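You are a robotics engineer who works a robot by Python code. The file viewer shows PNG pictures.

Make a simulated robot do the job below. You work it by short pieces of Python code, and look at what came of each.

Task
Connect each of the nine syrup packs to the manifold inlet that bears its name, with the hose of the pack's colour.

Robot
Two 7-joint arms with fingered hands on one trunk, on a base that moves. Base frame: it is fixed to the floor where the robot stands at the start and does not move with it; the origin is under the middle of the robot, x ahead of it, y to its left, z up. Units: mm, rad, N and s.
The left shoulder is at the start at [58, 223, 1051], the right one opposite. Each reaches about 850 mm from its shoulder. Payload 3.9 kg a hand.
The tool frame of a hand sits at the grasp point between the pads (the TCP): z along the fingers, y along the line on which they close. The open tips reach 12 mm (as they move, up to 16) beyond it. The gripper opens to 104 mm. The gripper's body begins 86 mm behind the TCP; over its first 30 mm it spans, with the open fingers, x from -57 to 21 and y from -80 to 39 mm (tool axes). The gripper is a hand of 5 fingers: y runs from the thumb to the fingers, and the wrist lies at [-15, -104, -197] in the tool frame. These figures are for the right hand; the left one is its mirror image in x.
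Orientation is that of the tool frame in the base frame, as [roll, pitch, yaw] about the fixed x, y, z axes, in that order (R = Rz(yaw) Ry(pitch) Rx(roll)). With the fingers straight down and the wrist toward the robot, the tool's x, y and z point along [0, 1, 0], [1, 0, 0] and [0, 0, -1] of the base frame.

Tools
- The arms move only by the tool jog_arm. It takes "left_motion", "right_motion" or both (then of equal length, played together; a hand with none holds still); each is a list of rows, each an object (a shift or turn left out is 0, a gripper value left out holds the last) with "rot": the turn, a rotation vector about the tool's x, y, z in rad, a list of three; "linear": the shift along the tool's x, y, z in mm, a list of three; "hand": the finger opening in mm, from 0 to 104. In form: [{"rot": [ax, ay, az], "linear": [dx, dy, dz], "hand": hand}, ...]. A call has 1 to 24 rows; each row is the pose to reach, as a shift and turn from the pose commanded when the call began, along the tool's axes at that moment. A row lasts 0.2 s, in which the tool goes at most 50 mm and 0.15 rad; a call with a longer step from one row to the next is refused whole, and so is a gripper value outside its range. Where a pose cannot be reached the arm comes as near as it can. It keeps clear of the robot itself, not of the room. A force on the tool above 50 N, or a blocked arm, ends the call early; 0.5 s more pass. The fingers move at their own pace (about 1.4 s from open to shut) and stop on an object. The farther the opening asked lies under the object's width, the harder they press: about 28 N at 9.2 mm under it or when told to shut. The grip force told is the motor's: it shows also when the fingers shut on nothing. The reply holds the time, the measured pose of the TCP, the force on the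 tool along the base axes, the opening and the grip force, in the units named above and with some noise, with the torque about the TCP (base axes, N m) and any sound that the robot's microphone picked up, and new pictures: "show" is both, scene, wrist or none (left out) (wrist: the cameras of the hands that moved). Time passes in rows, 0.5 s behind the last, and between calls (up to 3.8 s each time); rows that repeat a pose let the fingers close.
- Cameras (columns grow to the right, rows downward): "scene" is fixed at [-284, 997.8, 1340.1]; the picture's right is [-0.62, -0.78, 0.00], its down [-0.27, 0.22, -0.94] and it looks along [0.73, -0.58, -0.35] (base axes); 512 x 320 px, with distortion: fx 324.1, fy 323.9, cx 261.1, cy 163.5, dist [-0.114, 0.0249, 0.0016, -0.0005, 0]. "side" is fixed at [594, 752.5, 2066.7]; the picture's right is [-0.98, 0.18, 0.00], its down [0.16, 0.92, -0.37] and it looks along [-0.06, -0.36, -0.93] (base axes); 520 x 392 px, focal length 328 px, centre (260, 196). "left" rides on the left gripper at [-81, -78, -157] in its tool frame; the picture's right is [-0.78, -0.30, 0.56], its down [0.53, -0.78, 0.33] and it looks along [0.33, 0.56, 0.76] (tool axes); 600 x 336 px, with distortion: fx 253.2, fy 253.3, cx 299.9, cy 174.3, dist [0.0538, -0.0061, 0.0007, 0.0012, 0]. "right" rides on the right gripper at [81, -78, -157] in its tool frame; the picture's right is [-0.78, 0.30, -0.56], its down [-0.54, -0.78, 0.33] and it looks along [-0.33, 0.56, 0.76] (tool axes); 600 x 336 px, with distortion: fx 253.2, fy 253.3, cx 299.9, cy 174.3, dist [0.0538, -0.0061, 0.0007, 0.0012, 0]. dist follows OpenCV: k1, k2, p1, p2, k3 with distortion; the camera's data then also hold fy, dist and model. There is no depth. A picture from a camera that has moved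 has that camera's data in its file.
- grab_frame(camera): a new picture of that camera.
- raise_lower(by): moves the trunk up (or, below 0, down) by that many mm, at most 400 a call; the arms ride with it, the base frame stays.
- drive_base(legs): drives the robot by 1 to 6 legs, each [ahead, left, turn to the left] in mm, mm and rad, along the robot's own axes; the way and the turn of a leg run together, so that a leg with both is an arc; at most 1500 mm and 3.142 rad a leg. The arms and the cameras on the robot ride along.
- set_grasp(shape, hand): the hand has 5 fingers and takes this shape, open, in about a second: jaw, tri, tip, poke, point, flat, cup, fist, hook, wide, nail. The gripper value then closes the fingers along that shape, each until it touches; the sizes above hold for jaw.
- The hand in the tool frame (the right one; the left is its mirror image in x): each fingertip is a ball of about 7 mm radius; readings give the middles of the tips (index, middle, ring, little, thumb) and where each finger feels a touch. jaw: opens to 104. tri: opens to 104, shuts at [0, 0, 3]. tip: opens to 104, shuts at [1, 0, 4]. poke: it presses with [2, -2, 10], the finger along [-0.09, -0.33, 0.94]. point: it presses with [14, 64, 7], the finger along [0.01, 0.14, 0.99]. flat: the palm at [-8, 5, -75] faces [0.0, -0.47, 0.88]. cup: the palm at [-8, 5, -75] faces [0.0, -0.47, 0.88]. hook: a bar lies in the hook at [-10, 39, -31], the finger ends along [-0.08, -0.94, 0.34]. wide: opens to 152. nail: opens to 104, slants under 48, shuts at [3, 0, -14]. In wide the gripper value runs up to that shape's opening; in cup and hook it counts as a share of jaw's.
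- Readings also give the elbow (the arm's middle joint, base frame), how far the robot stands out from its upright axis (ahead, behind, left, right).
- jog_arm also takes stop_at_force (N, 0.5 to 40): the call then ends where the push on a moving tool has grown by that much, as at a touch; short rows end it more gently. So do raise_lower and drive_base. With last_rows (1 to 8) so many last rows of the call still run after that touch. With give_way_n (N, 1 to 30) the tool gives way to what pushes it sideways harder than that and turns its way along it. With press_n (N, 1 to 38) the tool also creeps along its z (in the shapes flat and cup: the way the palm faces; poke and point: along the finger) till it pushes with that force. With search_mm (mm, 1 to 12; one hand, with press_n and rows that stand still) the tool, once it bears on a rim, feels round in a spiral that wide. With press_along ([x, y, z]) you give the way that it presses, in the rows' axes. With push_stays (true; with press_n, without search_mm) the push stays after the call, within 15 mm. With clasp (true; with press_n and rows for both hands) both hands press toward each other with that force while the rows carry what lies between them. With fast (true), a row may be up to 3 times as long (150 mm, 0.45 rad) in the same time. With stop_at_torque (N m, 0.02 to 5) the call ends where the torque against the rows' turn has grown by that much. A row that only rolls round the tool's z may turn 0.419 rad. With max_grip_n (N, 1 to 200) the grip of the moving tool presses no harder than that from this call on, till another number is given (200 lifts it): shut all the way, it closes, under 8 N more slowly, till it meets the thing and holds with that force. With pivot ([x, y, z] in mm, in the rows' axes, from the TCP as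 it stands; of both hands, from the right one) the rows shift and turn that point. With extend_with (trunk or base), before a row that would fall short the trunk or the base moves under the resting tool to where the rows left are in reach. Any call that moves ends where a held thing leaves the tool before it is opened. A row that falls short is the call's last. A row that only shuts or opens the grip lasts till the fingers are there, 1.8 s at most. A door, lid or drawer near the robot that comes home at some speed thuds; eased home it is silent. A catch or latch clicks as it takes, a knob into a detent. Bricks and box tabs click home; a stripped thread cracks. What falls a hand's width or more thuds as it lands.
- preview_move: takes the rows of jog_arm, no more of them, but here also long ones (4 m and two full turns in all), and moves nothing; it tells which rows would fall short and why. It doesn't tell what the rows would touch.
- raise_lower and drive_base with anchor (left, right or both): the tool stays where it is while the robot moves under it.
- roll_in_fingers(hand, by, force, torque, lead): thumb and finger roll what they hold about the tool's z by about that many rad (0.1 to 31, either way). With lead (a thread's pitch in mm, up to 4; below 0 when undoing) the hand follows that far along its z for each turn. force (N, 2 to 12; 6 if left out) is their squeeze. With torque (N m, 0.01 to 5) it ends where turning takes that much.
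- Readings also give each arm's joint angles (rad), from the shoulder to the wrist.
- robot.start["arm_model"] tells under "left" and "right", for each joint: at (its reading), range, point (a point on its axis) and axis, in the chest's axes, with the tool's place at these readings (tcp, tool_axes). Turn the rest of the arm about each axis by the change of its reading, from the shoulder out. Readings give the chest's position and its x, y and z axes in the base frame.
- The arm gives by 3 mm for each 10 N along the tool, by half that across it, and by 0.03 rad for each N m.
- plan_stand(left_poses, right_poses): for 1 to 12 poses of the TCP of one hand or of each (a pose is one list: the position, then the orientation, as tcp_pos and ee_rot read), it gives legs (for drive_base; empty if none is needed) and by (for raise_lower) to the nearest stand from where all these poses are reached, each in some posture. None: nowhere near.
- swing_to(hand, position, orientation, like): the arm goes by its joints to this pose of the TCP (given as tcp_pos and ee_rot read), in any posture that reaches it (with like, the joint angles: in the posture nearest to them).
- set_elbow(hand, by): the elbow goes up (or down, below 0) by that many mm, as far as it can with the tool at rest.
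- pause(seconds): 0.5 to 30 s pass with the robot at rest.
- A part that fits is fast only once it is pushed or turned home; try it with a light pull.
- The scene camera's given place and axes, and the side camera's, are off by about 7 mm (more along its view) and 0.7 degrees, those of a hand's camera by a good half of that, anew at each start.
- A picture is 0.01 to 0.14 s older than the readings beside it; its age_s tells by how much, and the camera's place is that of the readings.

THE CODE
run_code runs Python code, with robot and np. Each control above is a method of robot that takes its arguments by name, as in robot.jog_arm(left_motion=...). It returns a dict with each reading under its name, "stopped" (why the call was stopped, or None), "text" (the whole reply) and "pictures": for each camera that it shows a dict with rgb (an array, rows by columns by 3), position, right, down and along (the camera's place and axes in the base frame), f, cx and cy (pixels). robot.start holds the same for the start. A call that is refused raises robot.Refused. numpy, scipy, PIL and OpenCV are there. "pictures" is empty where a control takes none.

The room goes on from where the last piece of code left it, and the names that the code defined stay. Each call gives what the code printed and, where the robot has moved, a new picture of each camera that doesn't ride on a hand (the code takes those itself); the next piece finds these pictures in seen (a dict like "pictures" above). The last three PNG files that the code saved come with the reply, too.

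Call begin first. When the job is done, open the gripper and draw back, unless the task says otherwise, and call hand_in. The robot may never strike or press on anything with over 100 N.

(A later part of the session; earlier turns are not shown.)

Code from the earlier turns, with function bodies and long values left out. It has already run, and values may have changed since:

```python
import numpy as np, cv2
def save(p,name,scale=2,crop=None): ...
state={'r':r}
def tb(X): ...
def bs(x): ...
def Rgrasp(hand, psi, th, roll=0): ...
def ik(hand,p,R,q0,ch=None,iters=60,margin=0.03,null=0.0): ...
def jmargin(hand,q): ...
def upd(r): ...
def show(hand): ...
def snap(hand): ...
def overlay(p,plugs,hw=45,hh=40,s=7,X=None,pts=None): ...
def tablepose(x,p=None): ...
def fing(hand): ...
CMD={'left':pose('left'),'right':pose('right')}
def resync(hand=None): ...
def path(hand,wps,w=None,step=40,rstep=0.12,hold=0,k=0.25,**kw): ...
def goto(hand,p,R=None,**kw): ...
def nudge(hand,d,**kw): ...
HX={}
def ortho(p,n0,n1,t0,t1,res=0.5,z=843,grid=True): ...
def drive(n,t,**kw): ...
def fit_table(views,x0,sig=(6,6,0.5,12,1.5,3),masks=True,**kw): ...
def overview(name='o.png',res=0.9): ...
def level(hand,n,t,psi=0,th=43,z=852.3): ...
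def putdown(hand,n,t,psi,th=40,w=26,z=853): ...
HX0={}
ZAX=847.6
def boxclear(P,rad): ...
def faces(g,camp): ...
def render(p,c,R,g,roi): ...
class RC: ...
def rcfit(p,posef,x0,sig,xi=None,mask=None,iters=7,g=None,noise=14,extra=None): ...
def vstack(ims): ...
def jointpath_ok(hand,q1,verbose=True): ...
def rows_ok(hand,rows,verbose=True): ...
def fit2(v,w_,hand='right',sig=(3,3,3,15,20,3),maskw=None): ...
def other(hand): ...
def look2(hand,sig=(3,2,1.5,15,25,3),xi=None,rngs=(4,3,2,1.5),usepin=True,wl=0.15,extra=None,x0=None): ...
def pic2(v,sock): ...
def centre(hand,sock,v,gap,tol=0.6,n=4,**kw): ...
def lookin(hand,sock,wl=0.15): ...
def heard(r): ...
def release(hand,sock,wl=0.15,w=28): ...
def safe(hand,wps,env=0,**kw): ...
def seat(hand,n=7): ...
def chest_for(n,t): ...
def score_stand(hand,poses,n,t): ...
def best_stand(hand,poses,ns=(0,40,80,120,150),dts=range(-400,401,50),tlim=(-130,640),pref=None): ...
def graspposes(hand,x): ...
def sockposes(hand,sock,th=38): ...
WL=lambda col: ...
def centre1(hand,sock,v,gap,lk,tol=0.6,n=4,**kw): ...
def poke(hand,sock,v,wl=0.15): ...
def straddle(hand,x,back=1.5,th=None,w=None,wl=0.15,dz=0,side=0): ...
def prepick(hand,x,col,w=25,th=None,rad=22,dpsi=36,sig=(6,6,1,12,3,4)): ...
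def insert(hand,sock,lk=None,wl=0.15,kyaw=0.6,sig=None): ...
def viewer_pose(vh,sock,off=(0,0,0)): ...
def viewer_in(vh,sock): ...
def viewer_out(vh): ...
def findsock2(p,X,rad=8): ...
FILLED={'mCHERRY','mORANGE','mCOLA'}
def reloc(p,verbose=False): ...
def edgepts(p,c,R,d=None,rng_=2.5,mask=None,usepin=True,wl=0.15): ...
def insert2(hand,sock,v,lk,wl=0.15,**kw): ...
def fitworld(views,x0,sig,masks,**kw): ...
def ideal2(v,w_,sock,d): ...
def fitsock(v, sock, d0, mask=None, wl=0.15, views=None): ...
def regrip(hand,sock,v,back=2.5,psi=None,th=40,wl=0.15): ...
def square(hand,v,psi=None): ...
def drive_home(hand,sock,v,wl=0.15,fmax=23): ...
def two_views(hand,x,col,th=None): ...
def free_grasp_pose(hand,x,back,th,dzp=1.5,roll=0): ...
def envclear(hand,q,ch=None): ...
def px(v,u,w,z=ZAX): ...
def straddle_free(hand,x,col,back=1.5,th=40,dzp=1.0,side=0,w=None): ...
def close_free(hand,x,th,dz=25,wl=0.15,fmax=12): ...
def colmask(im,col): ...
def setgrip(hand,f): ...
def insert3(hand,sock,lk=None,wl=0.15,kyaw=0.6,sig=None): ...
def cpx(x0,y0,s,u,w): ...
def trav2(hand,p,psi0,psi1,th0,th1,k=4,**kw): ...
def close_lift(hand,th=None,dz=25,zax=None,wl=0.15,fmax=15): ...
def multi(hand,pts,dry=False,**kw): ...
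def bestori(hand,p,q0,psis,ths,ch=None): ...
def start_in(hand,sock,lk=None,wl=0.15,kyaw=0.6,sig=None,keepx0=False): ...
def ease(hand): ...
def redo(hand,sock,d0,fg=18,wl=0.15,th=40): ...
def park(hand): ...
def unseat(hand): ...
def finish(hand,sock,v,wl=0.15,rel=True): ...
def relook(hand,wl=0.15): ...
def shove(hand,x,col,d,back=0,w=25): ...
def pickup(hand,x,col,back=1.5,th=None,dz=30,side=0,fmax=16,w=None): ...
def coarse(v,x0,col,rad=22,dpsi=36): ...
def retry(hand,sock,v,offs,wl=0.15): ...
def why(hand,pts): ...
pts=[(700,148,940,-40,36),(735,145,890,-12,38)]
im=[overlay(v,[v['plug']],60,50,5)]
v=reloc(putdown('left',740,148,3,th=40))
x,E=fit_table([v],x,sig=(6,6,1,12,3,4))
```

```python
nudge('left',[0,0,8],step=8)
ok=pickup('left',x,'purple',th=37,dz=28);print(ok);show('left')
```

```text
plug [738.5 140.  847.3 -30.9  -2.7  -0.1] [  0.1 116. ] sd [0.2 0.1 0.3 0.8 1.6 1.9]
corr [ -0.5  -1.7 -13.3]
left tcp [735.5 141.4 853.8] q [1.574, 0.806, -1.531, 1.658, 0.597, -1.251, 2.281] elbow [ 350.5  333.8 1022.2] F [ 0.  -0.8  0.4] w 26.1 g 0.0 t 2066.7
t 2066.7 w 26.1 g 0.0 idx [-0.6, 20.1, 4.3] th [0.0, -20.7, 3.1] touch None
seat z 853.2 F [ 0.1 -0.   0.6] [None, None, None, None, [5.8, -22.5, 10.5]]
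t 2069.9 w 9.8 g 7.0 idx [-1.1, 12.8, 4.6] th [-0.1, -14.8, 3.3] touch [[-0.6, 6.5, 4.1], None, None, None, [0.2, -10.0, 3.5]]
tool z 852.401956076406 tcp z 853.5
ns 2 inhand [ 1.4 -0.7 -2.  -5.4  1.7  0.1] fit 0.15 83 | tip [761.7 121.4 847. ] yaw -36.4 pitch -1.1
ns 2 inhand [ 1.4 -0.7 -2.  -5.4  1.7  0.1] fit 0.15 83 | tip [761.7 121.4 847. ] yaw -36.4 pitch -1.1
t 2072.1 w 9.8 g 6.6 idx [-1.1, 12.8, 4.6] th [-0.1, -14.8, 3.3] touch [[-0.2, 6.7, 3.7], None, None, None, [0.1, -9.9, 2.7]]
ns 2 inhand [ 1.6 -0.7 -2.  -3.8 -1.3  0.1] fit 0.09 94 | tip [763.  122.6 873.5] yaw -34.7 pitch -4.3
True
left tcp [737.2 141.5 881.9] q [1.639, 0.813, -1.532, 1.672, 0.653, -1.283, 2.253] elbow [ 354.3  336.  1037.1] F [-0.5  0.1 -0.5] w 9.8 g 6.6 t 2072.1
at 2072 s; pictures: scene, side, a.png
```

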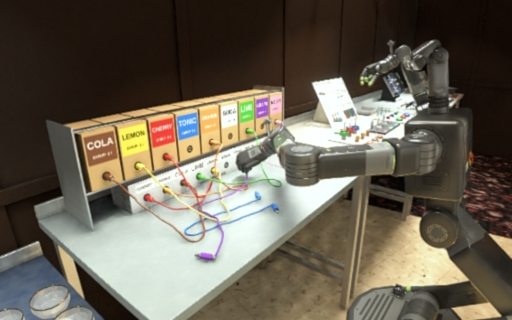

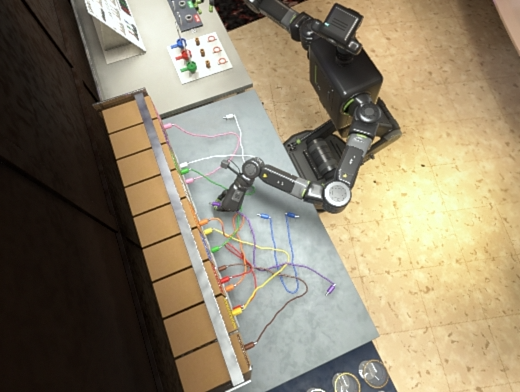

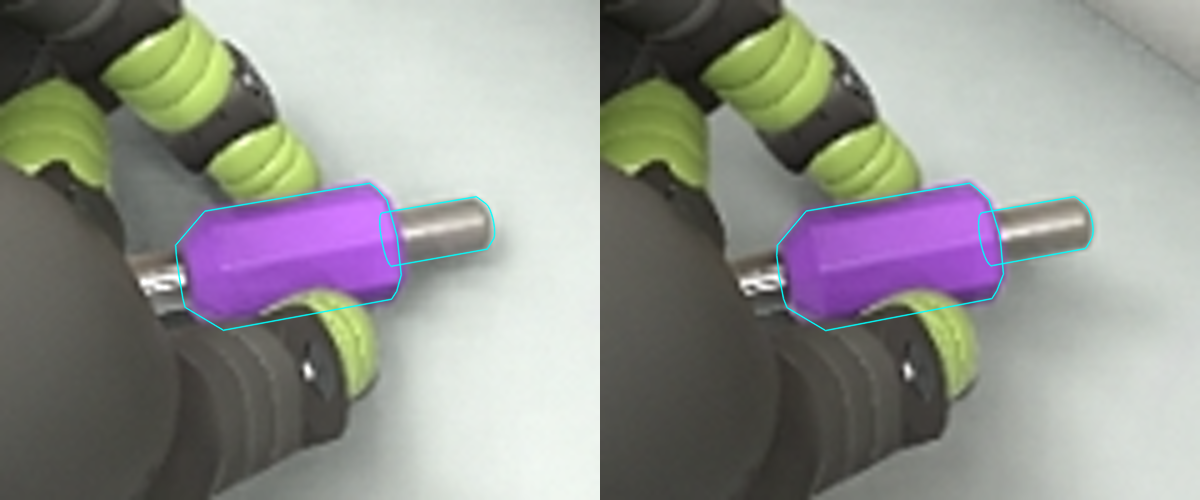

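```python
HX['left'][2]=-1.0;HX0['left'][2]=-1.0
goto('left',bs([745,153,885]),Rgrasp('left',0,39),step=8,hold=1,stop_at_force=3)
v=relook('left')
v,ok=start_in('left','mGRAPE');print(ok)
```

```text
ns 3 inhand [ 1.2 -1.1 -1.  -5.  -1.3  0.2] fit 0.06 95 | tip [777.4 150.  880.6] yaw -5.3 pitch -2.2
check: err 0.000 margin 0.32 minJ4 1.13 clear (26, 'rack') qend [1.63, 0.43, -1.52, 1.13, 0.56, -1.58, 2.59]
ns 2 inhand [ 1.2 -1.1 -1.  -5.4 -0.8  0.1] fit 0.09 69 | tip [804.6 155.2 879.1] yaw -2.4 pitch 0.5
  err [12.4 -1.   0.6]
ns 2 inhand [ 1.2 -1.1 -1.  -5.  -2.   0.1] fit 0.1 65 | tip [811.6 154.7 879.4] yaw -1.8 pitch -0.6
  err [ 5.3 -0.5  0.2]
left tcp [788.3 154.7 883.5] q [1.62, 0.454, -1.499, 1.215, 0.548, -1.637, 2.606] elbow [ 418.9  235.2 1029.5] F [-1.3 -0.3 -1.1] w 9.2 g 7.1 t 2078.0
ns 2 inhand [ 1.4 -1.  -1.  -3.6 -2.1  0.1] fit 0.07 54 | tip [821.1 154.2 879.7] yaw -0.5 pitch -0.9
tip err [-4.2 -0.1 -0. ] centre err [25.  -0.4 -0.5]
True
at 2078 s; pictures: scene, side, a.png
```

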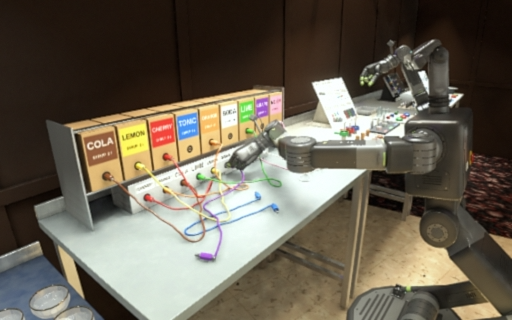

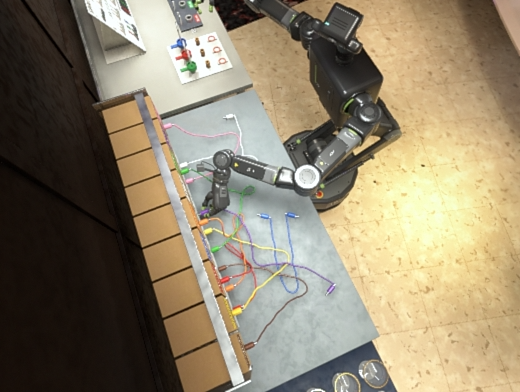

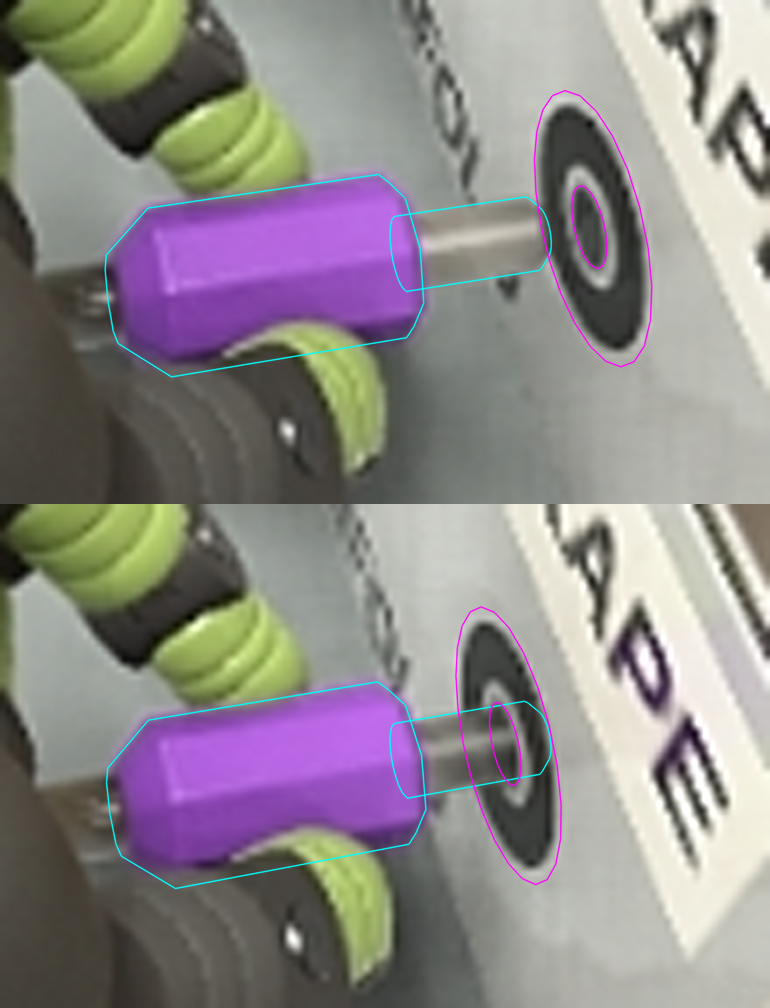

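```python
v,sn,done=finish('left','mGRAPE',v);show('left');print(FILLED)
```

```text
in: inhand [  2.3   1.1  -1.  -14.1   0.3  -0.7] fit 0.23 63 centre err [22.4 -4.4  0.6] yaw -10.7 pitch 1.4 F [-4.7  1.9 -1. ] g 15.9
     tips x -5.9 1.2
  in: inhand [  2.4   1.1  -1.  -14.1   0.3  -0.5] fit 0.24 63 centre err [22.4 -4.4  0.6] yaw -10.6 pitch 1.3 F [-4.7  1.9 -1. ] g 15.9
  !! off target 3.8 0.01
  in: inhand [  0.4   1.5  -1.1 -15.9   0.2  -1.1] fit 0.28 62 centre err [21.7 -5.   0.5] yaw -12.4 pitch 1.3 F [-7.8  2.7 -0.2] g 16.4
     tips x -5.9 2.9
  !! off target 4.8 0.014
  in: inhand [ -1.5   2.2  -1.2 -14.5  -2.2  -1.2] fit 0.24 58 centre err [22.3 -4.4 -0.4] yaw -10.8 pitch -1.1 F [-9.7  4.  -0.7] g 16.5
     tips x -5.9 3.9
  !! off target 6.5 0.016
  in: inhand [ -3.7   2.6  -1.1 -14.7  -2.5  -1. ] fit 0.23 56 centre err [21.9 -4.1 -0.4] yaw -10.8 pitch -1.2 F [-12.7   4.8   1.1] g 16.0
     tips x -5.9 6.5
!! force or slip limit
snap False
  !! off target 4.5 0.007
  !! off target 5.5 0.008
in socket: dist [ 22.8   0.2   0.1  -2.4   0.5 -22.7] (0.12964694836086377, 85)
regrip move [-6.2  1.7 -0.2]
regrip move [ 0.9  0.5 -0.4]
t 2093.4 w 9.9 g 18.3 idx [-1.5, 10.6, 4.1] th [0.4, -13.7, 3.4] touch [[-0.3, 7.0, 4.7], None, None, None, [-0.9, -8.4, 2.5]]
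  in: inhand [ 2.  -1.8 -0.1 -2.9  1.1  0.5] fit 0.17 54 centre err [22.8 -0.2  0.4] yaw -0.2 pitch 1.0 F [-0.2  1.2  0.2] g 18.3
  in: inhand [ 2.  -1.8 -0.  -2.8  1.1  0.5] fit 0.12 54 centre err [22.8 -0.1  0.4] yaw -0.1 pitch 1.0 F [-0.2  1.2  0.2] g 18.3
  in: inhand [ 1.4 -1.8 -0.1 -4.2 -1.   0.6] fit 0.24 53 centre err [21.5 -0.8 -0.5] yaw -1.6 pitch -1.1 F [-2.9  0.4 -0. ] g 17.8
     tips x -1.5 -0.2
  in: inhand [ 1.1 -1.8 -0.1 -3.  -2.9  0.7] fit 0.2 53 centre err [19.8 -0.3 -1.2] yaw -0.3 pitch -3.0 F [-6.4  0.5  0.4] g 18.0
     tips x -1.5 -0.2
  !! off target 4.9 0.009
  in: inhand [ 0.5 -1.7 -0.1 -4.  -1.2  0.8] fit 0.24 53 centre err [18.4 -0.6 -0.7] yaw -1.2 pitch -1.7 F [-10.9   0.1   0.5] g 17.6
     tips x -1.5 1.1
  >> heard: snap
  !! off target 4.5 0.008
  in: inhand [ 1.1 -1.5 -0.1 -2.7 -1.4  0.5] fit 0.17 53 centre err [14.2 -0.1 -0.6] yaw 0.1 pitch -1.8 F [-11.1  -0.    1. ] g 18.2
     tips x -1.5 -0.1
snap True
  in: inhand [ 2.8 -1.7 -0.  -2.1  1.4  0.1] fit 0.09 55 centre err [13.9  0.1  0.3] yaw 0.6 pitch 1.1 F [2.5 0.4 0.4] g 18.1
pull test [2.5 0.4 0.4] held
t 2105.1 w 29.1 g 0.1 idx [0.0, 21.6, 4.4] th [-1.4, -22.4, 3.5] touch None
done True
left tcp [751.4 155.1 935.9] q [1.707, 0.541, -1.475, 1.415, 0.625, -1.791, 2.583] elbow [ 407.7  261.4 1054.8] F [-0.2  0.2 -0.3] w 29.1 g 0.1 t 2107.6
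{'mSODA', 'mCHERRY', 'mCOLA', 'pORANGE', 'mLIME', 'pCHERRY', 'pCOLA', 'pMELON', 'pLIME', 'mGRAPE', 'mMELON', 'mORANGE', 'pLEMON', 'mLEMON'}
at 2108 s; pictures: scene, side, a.png
```

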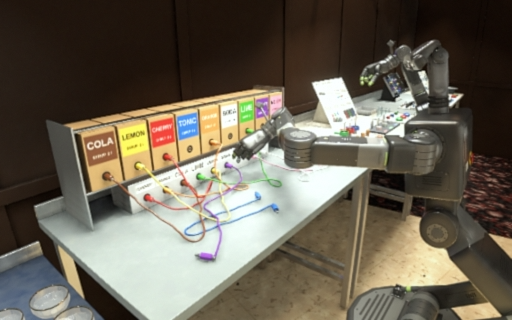

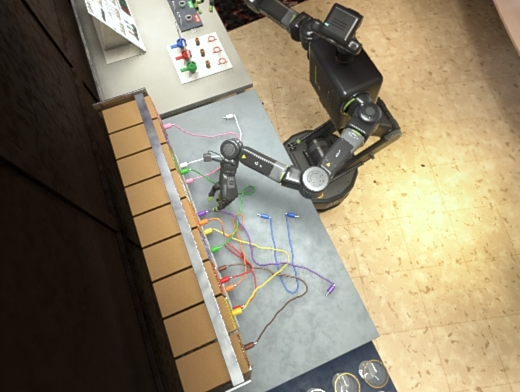

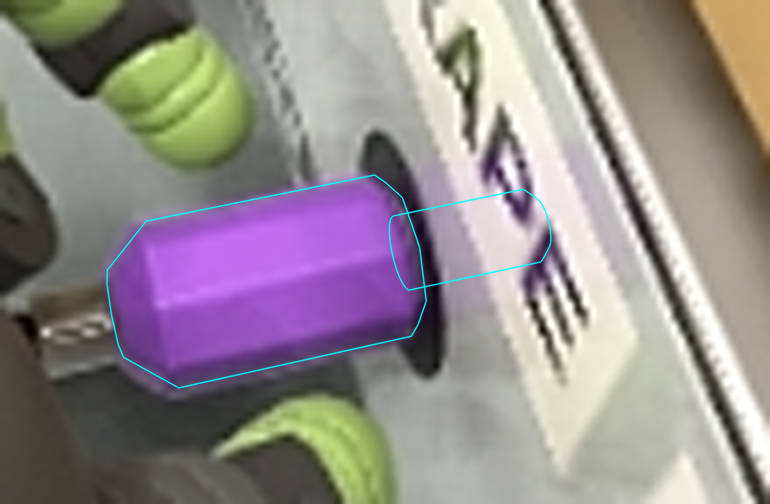

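```python
multi('left',[(700,150,965,0,38),(640,150,1020,-30,40)],step=20,stop_at_force=4)
park('left');show('left')
s=overview('b.png')
save(ortho(s,380,700,180,680,0.4),'a.png',1)
```

```text
check: err 0.000 margin 0.09 minJ4 1.55 clear (98, 'rack') qend [1.81, 1.0, -1.32, 2.04, 0.86, -1.6, 2.21]
left tcp [ 495.   152.9 1167.9] q [2.009, 1.307, -0.997, 1.941, 1.799, -1.421, 1.18] elbow [ 211.1  420.9 1100.5] F [-0.7 -0.2  0.3] w 29.1 g 0.0 t 2117.0
at 2117 s; pictures: scene, side, b.png, a.png
```

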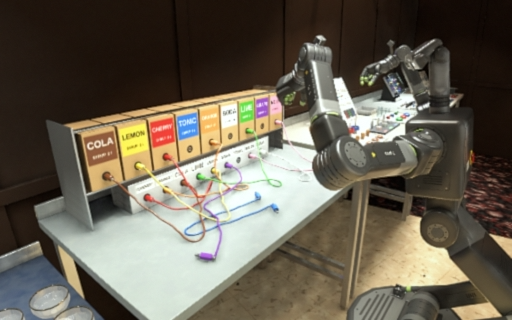

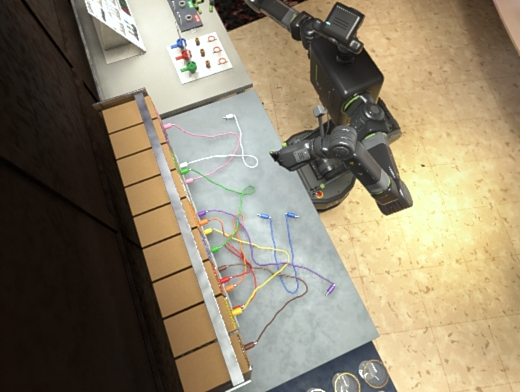

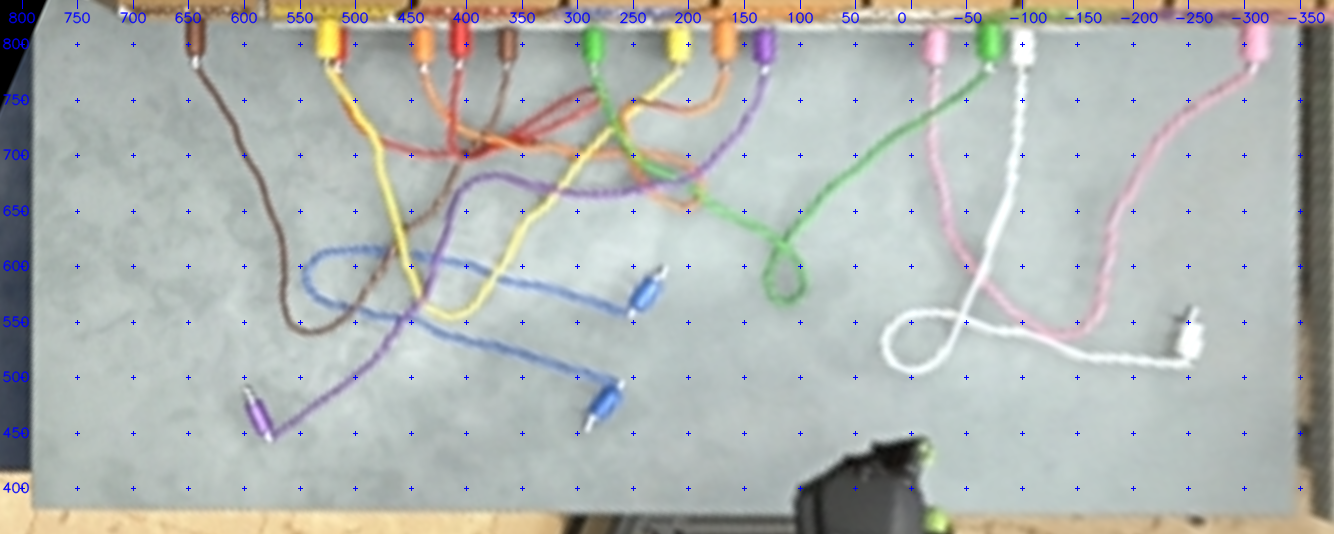

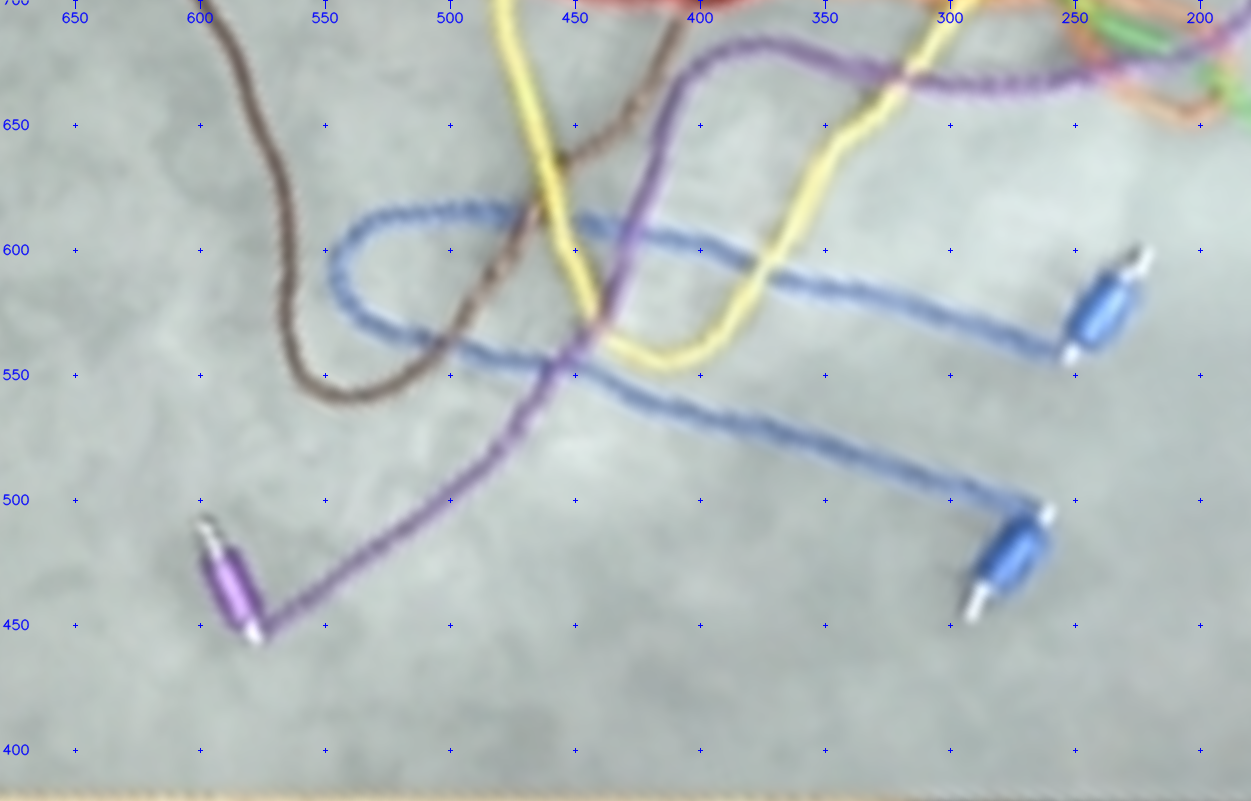

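```python
x=np.array([465,593,ZAX,26,0,0.])
park('right');show('right')
ps=graspposes('right',x)
st=best_stand('right',ps,ns=(-120,-80,-40,0,40,80),pref=(0,600));print(st)
```

```text
right tcp [ 494.4 -385.9 1169.4] q [1.532, 1.1, -0.325, 1.937, 1.627, -1.723, 1.21] elbow [ 271.6 -625.9 1046.8] F [ 0.3 -0.4 -0.2] w 23.1 g 0.0 t 2118.5
[(np.float64(0.18), -120, 542), (np.float64(0.17), -120, 592), (np.float64(0.18), -120, 492), (np.float64(0.13), -80, 592), (np.float64(0.13), -80, 542)]
(-120, np.float64(541.6035784117705))
at 2118 s; pictures: scene, side
```

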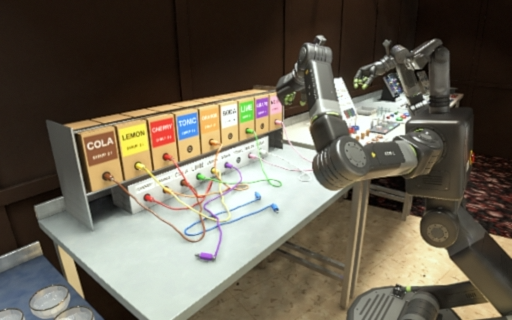

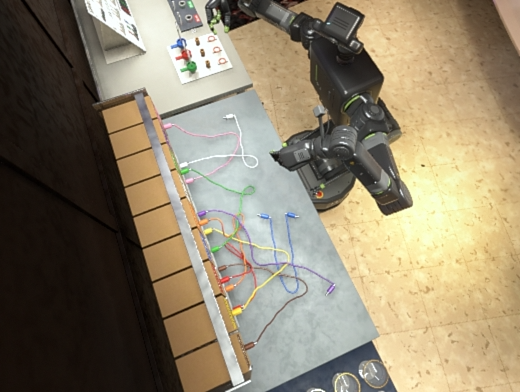

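```python
r=upd(robot.set_elbow(hand='right',by=130));resync();show('right')
st=best_stand('right',ps,ns=(-160,-120,-80,-40,0,40,80),pref=(0,600),tlim=(-130,760));print(st)
for n,t in [(-120,540),(-120,640),(-80,640),(-40,640),(-80,720)]:
    ch=chest_for(n,t);q=np.array(state['r']['right_joint angles'])
    for i,(p,R) in enumerate(ps):
        q,e=ik('right',p,R,q,ch,iters=40,null=0.15 if i==0 else 0)
    print(n,t,np.round(q,2),round(e,4),round(jmargin('right',q),2),envclear('right',q,ch))
print(robot.start['arm_model']['right']['range'])
```

```text
right tcp [ 491.7 -385.1 1171.3] q [2.871, 1.349, -2.016, 1.95, 1.95, -1.203, 1.094] elbow [ 158.4 -653.4 1148.1] F [-1.   0.4  0.5] w 23.1 g 0.1 t 2121.3
[(np.float64(0.26), -160, 742), (np.float64(0.21), -160, 692), (np.float64(0.18), -120, 742), (np.float64(0.13), -40, 592), (np.float64(0.17), -160, 642)]
(-160, np.float64(741.6035784117705))
-120 540 [ 1.8 -0.  -1.9  1.5  0.8 -1.6  3. ] 0.0 0.03 (80, 'table')
-120 640 [ 1.8  0.3 -1.9  1.8  0.7 -1.6  3. ] 0.0 0.03 (80, 'table')
-80 640 [ 1.7  0.3 -1.8  1.9  0.7 -1.8  3. ] 0.0001 0.03 (80, 'table')
-40 640 [ 1.6  0.3 -1.7  2.   0.6 -1.9  3. ] 0.0001 0.03 (80, 'table')
-80 720 [ 1.8  0.6 -1.9  2.1  0.6 -1.6  3. ] 0.0 0.03 (80, 'table')
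[[-1.15192, 2.96706], [-0.40143, 2.56563], [-2.56563, 2.56563], [0.03491, 2.51327], [-2.86234, 2.86234], [-2.00713, 2.00713], [-3.00197, 3.00197]]
at 2121 s; pictures: scene, side
```

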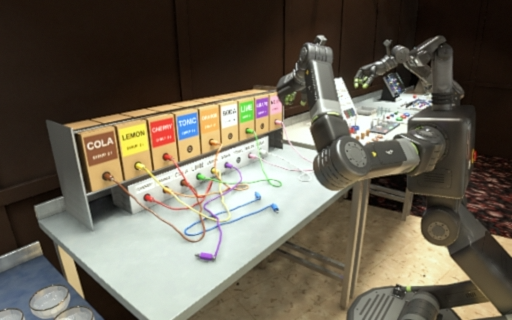

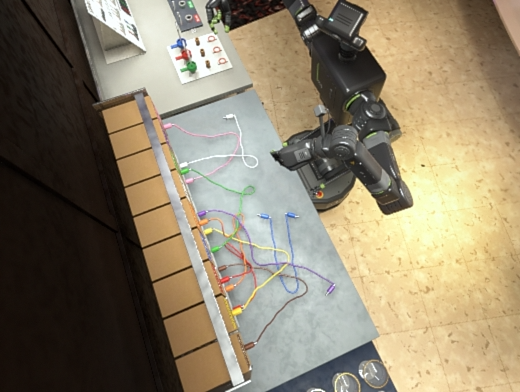

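```python
r=upd(robot.set_elbow(hand='right',by=-30));resync();show('right')
x2=np.array([458,603,ZAX,70,0,0.])
ps2=graspposes('right',x2)+[(bs([495,575,853]),Rgrasp('right',80,38))]
st=best_stand('right',ps2,ns=(-40,0,40,80),pref=(40,560));print(st)
drive(*st);show('right');show('left')
```

```text
right tcp [ 494.1 -385.1 1169.8] q [2.423, 1.361, -1.489, 1.944, 1.878, -1.312, 1.134] elbow [ 182.7 -653.8 1124.5] F [ 0.4 -0.5  0.2] w 23.1 g 0.0 t 2122.8
[(np.float64(0.42), 0, 542), (np.float64(0.45), 0, 492), (np.float64(0.54), -40, 542), (np.float64(0.45), -40, 592), (np.float64(0.54), -40, 492)]
(0, np.float64(541.6710866327512))
base [ -4.3 540.    0. ] -0.04
right tcp [ 428.9  262.2 1169.8] q [2.423, 1.361, -1.489, 1.943, 1.878, -1.312, 1.134] elbow [ 115.1   -2.7 1122.6] F [ 0.3 -0.6 -0.2] w 23.1 g 0.1 t 2126.7
left tcp [ 431.3  799.6 1169.5] q [1.908, 1.297, -0.897, 1.951, 1.777, -1.435, 1.185] elbow [ 149.5 1068.8 1095.8] F [-0.3  0.5  0.1] w 29.1 g 0.0 t 2126.7
at 2127 s; pictures: scene, side
```

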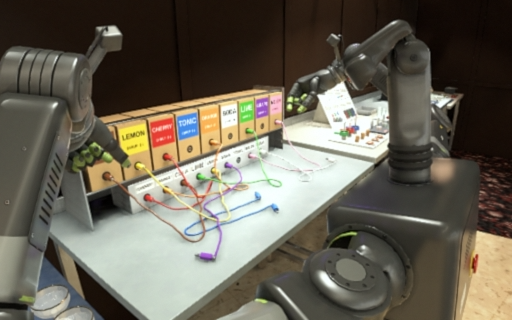

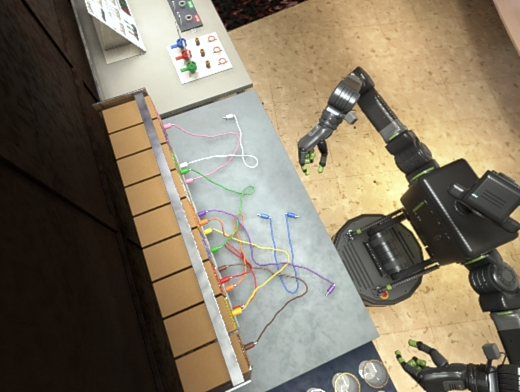

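```python
multi('right',[(470,480,1020,75,38),(485,555,910,75,38)],step=25,hold=2,stop_at_force=4);show('right')
v=reloc(snap('right'))
x=coarse(v,np.array([465,593,ZAX,26,0,0.]),'purple',rad=20,dpsi=28);x,E=fit_table([v],x,sig=(6,6,1,12,3,4));print(x)
save(overlay(v,[tablepose(x)],110,80,5),'a.png',1)
```

```text
check: err 0.000 margin 0.26 minJ4 2.03 clear (132, 'table') qend [1.93, 0.54, -1.83, 2.16, 0.72, -1.12, 2.4]
right tcp [485.9 555.8 912. ] q [1.885, 0.564, -1.796, 2.166, 0.714, -1.129, 2.377] elbow [ 330.1  155.3 1118.7] F [ 0.2 -0.5 -0.1] w 23.1 g 0.0 t 2144.1
coarse [  0.7 469.  595.   22. ]
plug [468.3 594.9 847.4  24.6  -0.5  -1.4] [  0.1 107. ] sd [0.3 0.2 0.9 0.5 2.1 1.8]
[468.3 594.9 847.4  24.6  -0.5  -1.4]
at 2144 s; pictures: scene, side, a.png
```

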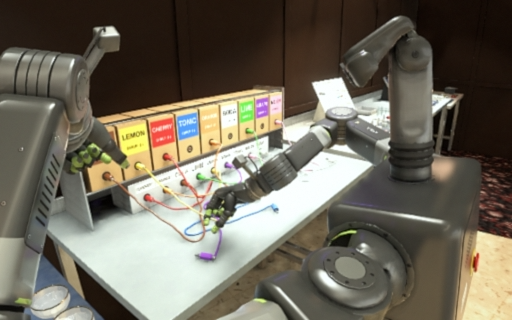

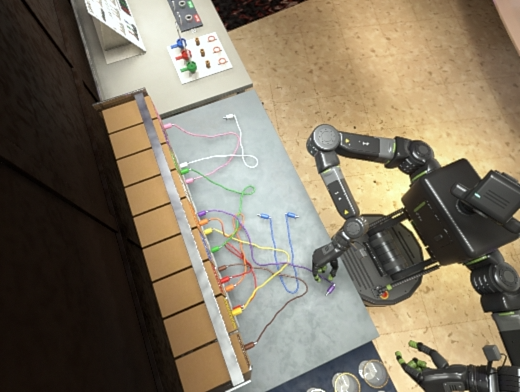

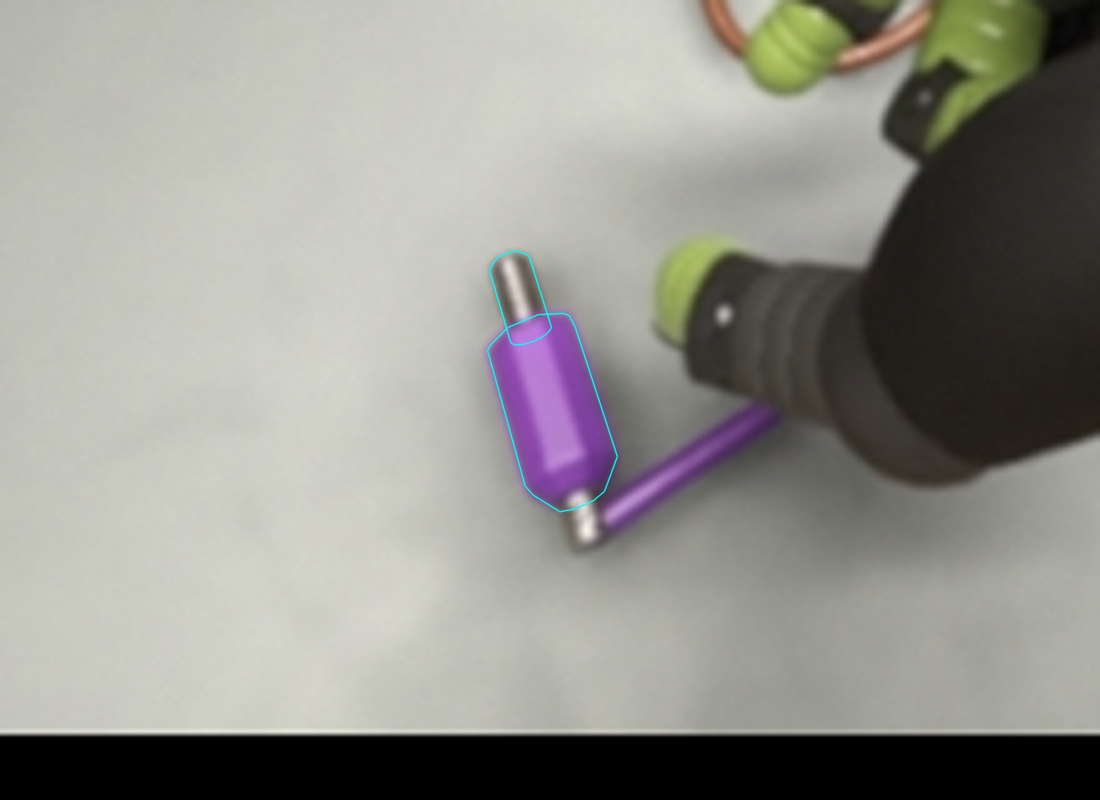

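```python
piv=np.array([447.4,585.3]);R=Rgrasp('right',75,38)
def thumb_at(a,z,r=39): 
    c=piv+r*np.array([np.cos(np.radians(a)),np.sin(np.radians(a))]);return bs([c[0]+19,c[1]-7,z])
goto('right',thumb_at(-4,875),R,step=15)
r=goto('right',thumb_at(-4,854),R,step=5,hold=1,stop_at_force=3);show('right')
r=path('right',[(thumb_at(a,854),R) for a in (10,25,40,52,62)],step=4,hold=1,stop_at_force=3);show('right')
nudge('right',[3,-4,25],step=8,hold=1)
x=np.array([piv[0]+23*np.cos(np.radians(75)),piv[1]+23*np.sin(np.radians(75)),ZAX,75,0,0])
x,v=prepick('right',x,'purple',th=39);print(x)
save(overlay(v,[tablepose(x)],110,80,5),'a.png',1)
```

```text
right tcp [505.1 577.9 853.5] q [1.747, 0.475, -1.845, 2.039, 0.557, -1.087, 2.416] elbow [ 345.1  178.3 1073.9] F [-1.   0.6 -0.9] w 23.1 g 0.0 t 2146.7
right tcp [484.8 612.7 855.2] q [1.735, 0.36, -1.826, 2.039, 0.552, -1.194, 2.471] elbow [ 358.   218.4 1074.2] F [-0.1 -0.8  0.2] w 23.2 g 0.0 t 2149.9
right tcp [432.  588.9 901.7] q [1.82, 0.445, -1.763, 2.281, 0.627, -1.326, 2.534] elbow [ 350.8  192.7 1098.6] F [-0.   0.7  0.4] w 23.0 g 0.0 t 2152.1
coarse [  0.7 445.9 608.5  87. ]
plug [445.7 608.5 847.2  86.8   0.2  -0.3] [ 0.1 75. ] sd [0.5 0.3 1.  1.3 2.4 3.9]
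[445.7 608.5 847.2  86.8   0.2  -0.3]
at 2152 s; pictures: scene, side, a.png
```

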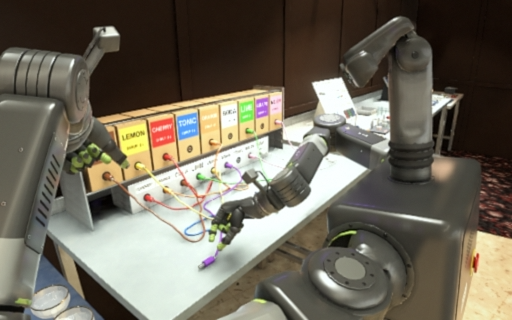

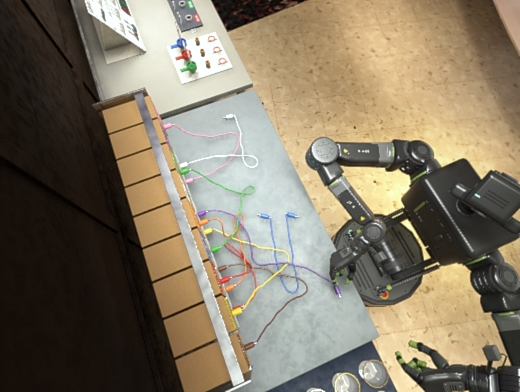

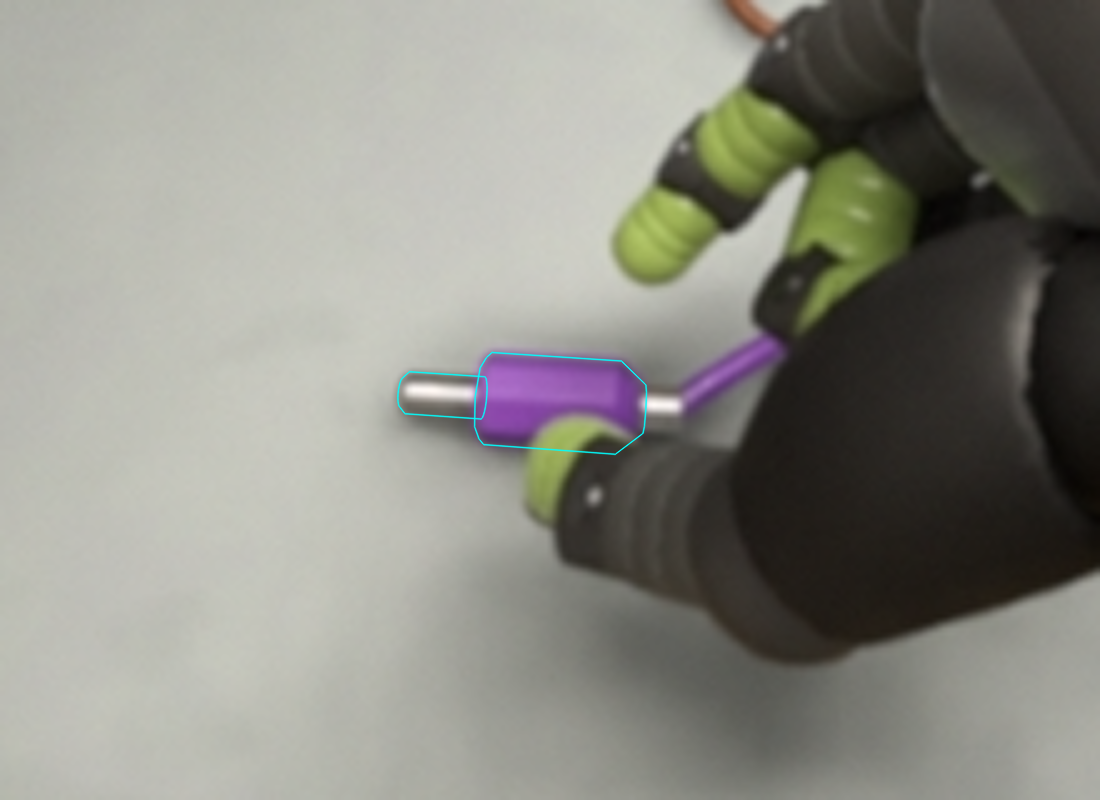

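```python
ok=pickup('right',x,'purple',th=38,dz=35);print(ok);show('right')
```

```text
plug [445.9 606.8 847.2  87.8   0.2  -0.3] [ 0.1 75. ] sd [0.2 0.2 0.3 0.9 1.7 2. ]
corr [ -0.3  -0.7 -13.9]
right tcp [445.4 606.2 853.1] q [1.724, 0.478, -1.852, 2.145, 0.515, -1.002, 2.332] elbow [ 345.3  180.2 1073.2] F [-0.9  0.1  0.1] w 23.0 g 0.0 t 2155.7
t 2155.7 w 23.0 g 0.0 idx [-0.4, 19.2, 3.8] th [-0.3, -19.6, 3.3] touch None
seat z 852.6 F [ 0.1 -0.1  1. ] [None, None, None, None, [-6.1, -22.4, 11.4]]
t 2159.5 w 13.6 g 7.3 idx [0.7, 13.3, 3.5] th [1.2, -14.4, 3.1] touch [[0.4, 8.8, 3.9], None, None, None, [0.8, -9.3, 2.9]]
tool z 852.6729772043423 tcp z 852.3
ns 0 inhand [ 0.8  0.  -2.4  3.4  2.1  0.6] fit 0.12 89 | tip [443.9 638.3 847.8] yaw 91.3 pitch 0.3
ns 0 inhand [ 0.9 -0.1 -2.6  3.4  2.1  0.6] fit 0.12 89 | tip [444.  638.3 847.5] yaw 91.4 pitch 0.3
t 2160.8 w 14.4 g 7.4 idx [0.7, 13.3, 3.5] th [1.3, -14.3, 1.3] touch [[1.5, 7.8, 4.7], None, None, None, [1.6, -9.6, 3.8]]
ns 0 inhand [ 1.1  0.  -2.8  0.9  2.5  0.1] fit 0.06 93 | tip [445.9 639.4 882.1] yaw 88.8 pitch 0.6
True
right tcp [446.1 604.9 887.5] q [1.829, 0.485, -1.815, 2.171, 0.642, -1.014, 2.307] elbow [ 343.1  178.6 1099.3] F [ 0.3 -0.1 -0.3] w 14.4 g 7.4 t 2160.8
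at 2161 s; pictures: scene, side, a.png
```

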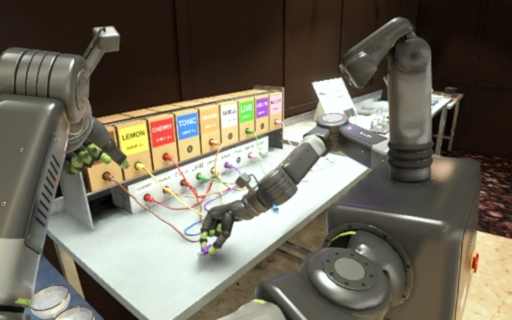

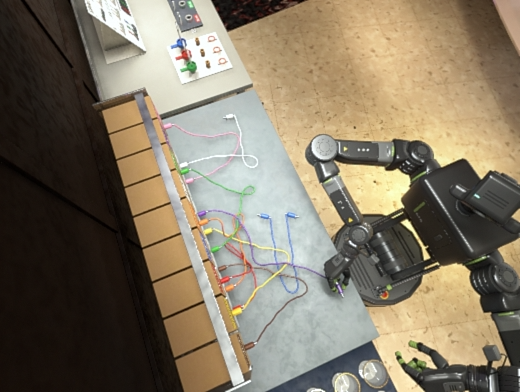

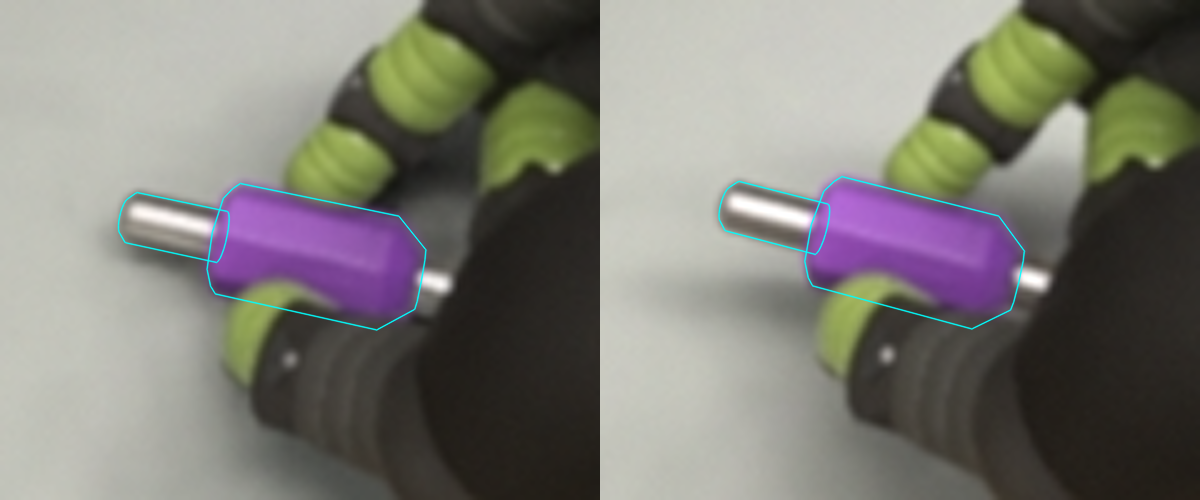

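```python
multi('right',[(455,580,980,85,40),(470,520,1120,80,50)],step=18,hold=1,stop_at_force=3);show('right')
drive(10,400,stop_at_force=3)
p=tb(CMD['right'][0]);multi('right',[(480,330,1230,70,60)],step=18,hold=1,stop_at_force=3);show('right')
drive(50,170,stop_at_force=3);show('right');fing('right')
s=overview('b.png')
```

```text
check: err 0.000 margin 0.32 minJ4 2.13 clear (138, 'table') qend [2.23, 0.8, -1.56, 2.13, 1.3, -0.97, 2.05]
  !! off target 3.7 0.002
right tcp [ 468.7  518.2 1123. ] q [2.232, 0.815, -1.564, 2.135, 1.309, -0.97, 2.042] elbow [ 257.1   88.7 1187.1] F [-0.3 -1.4  0.4] w 13.1 g 7.3 t 2171.2
base [ 12.7 398.3   0. ] 0.24
check: err 0.000 margin 0.39 minJ4 2.07 clear (297, 'table') qend [2.38, 0.9, -1.46, 2.07, 1.42, -1.07, 2.13]
right tcp [ 481.   330.2 1230. ] q [2.365, 0.901, -1.443, 2.066, 1.419, -1.08, 2.122] elbow [ 234.7  -72.4 1205.8] F [ 0.3 -0.2 -0.9] w 13.0 g 6.8 t 2181.1
base [ 48.8 164.8   0. ] -0.21
right tcp [ 515.    98.4 1229.6] q [2.365, 0.901, -1.443, 2.066, 1.419, -1.079, 2.122] elbow [ 268.5 -299.9 1203.5] F [ 0.9  0.8 -0.8] w 13.0 g 7.7 t 2186.1
t 2186.1 w 13.0 g 7.7 idx [0.7, 13.3, 3.5] th [1.1, -14.2, 2.9] touch [[0.9, 8.4, 4.0], None, None, None, [0.5, -9.4, 2.2]]
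at 2186 s; pictures: scene, side, b.png
```

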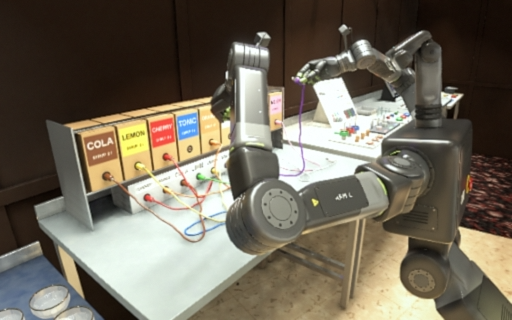

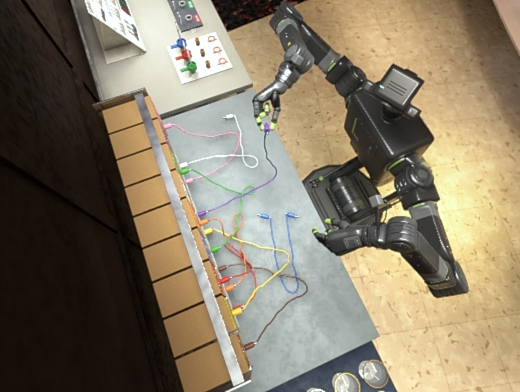

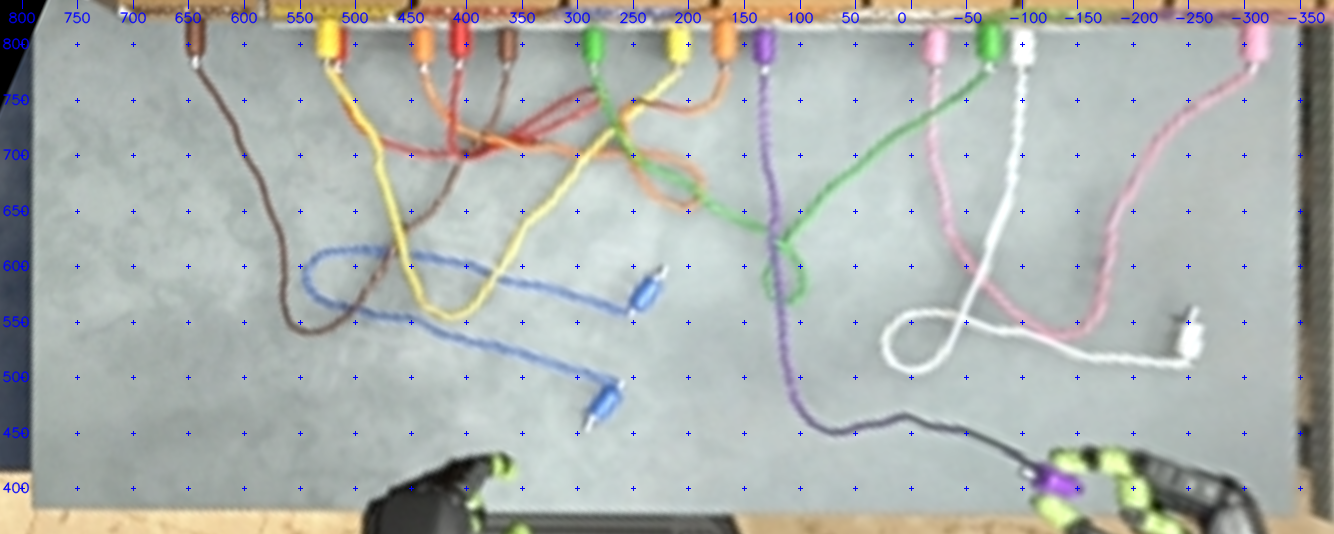

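```python
v=snap('right');save(v,'a.png',2)
s2=robot.grab_frame(camera='scene')['pictures']['scene'];save(s2,'b.png',6,crop=(250,40,370,190))
```

```text
at 2186 s; pictures: a.png, b.png
```

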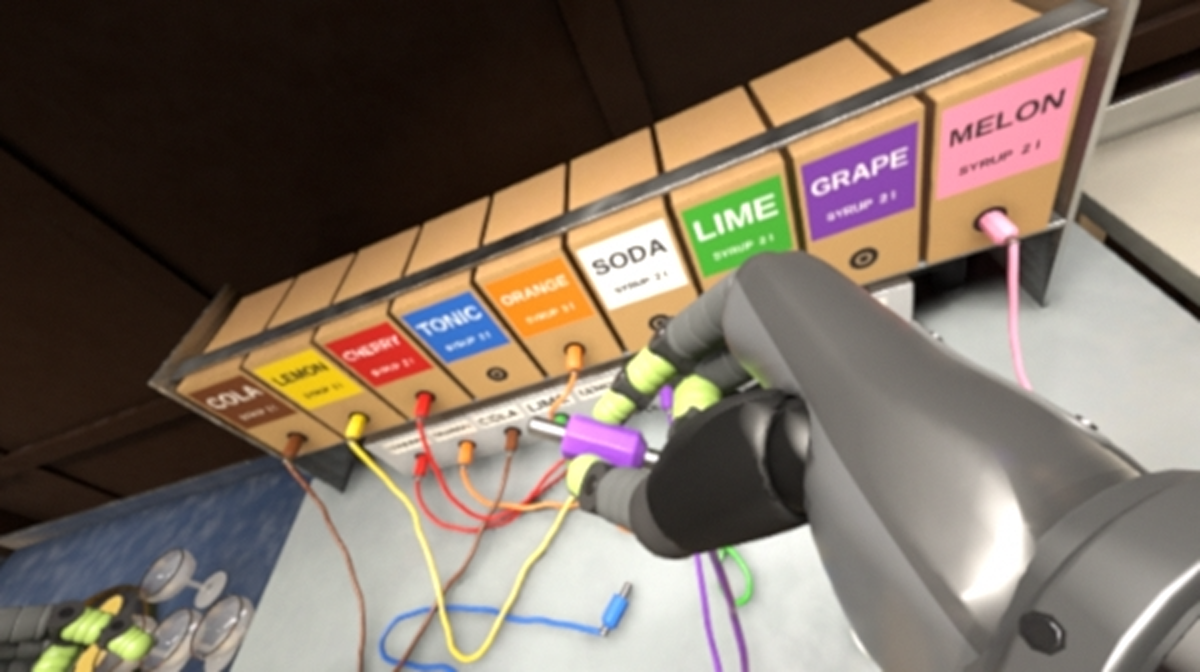

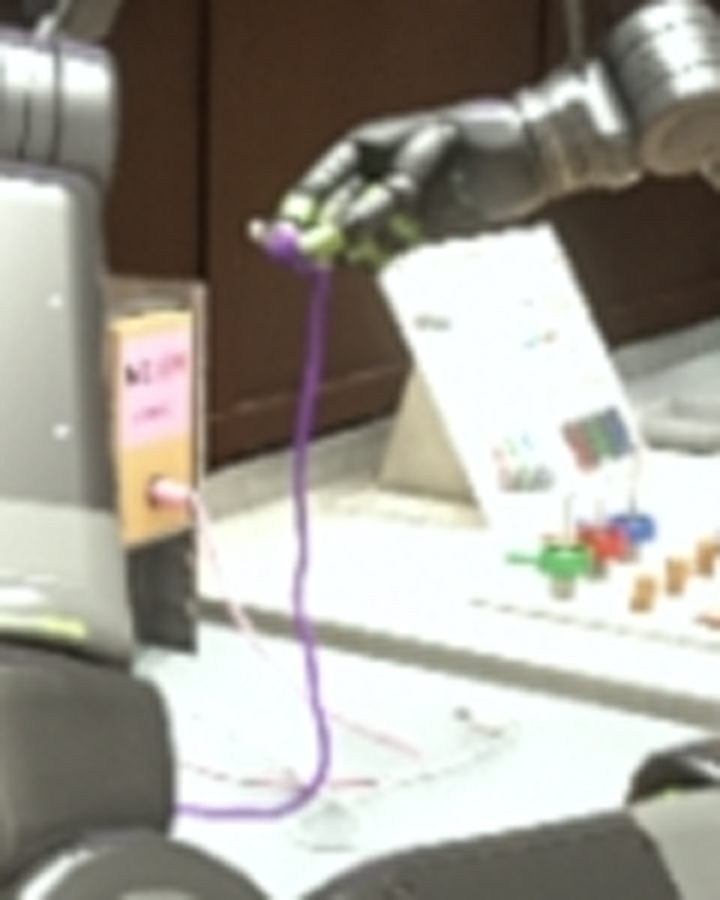

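```python
st=best_stand('right',sockposes('right','pGRAPE'),ns=(40,80,100),tlim=(-130,400));print(st)
pts=[(560,10,1140,50,48),(640,-60,1050,25,40),(715,-85,1002,0,37)]
print(multi('right',pts,dry=True))
```

```text
[(np.float64(0.44), 80, 215), (np.float64(0.4), 80, 165), (0.45, 80, 265), (0.45, 100, 265), (np.float64(0.41), 100, 215)]
(80, np.float64(214.68360692125844))
check: err 0.000 margin 0.33 minJ4 1.44 clear (111, 'rack') qend [2.07, 0.5, -1.88, 1.44, 1.04, -1.67, 2.66]
True
at 2186 s; pictures: none, as the robot has not moved
```

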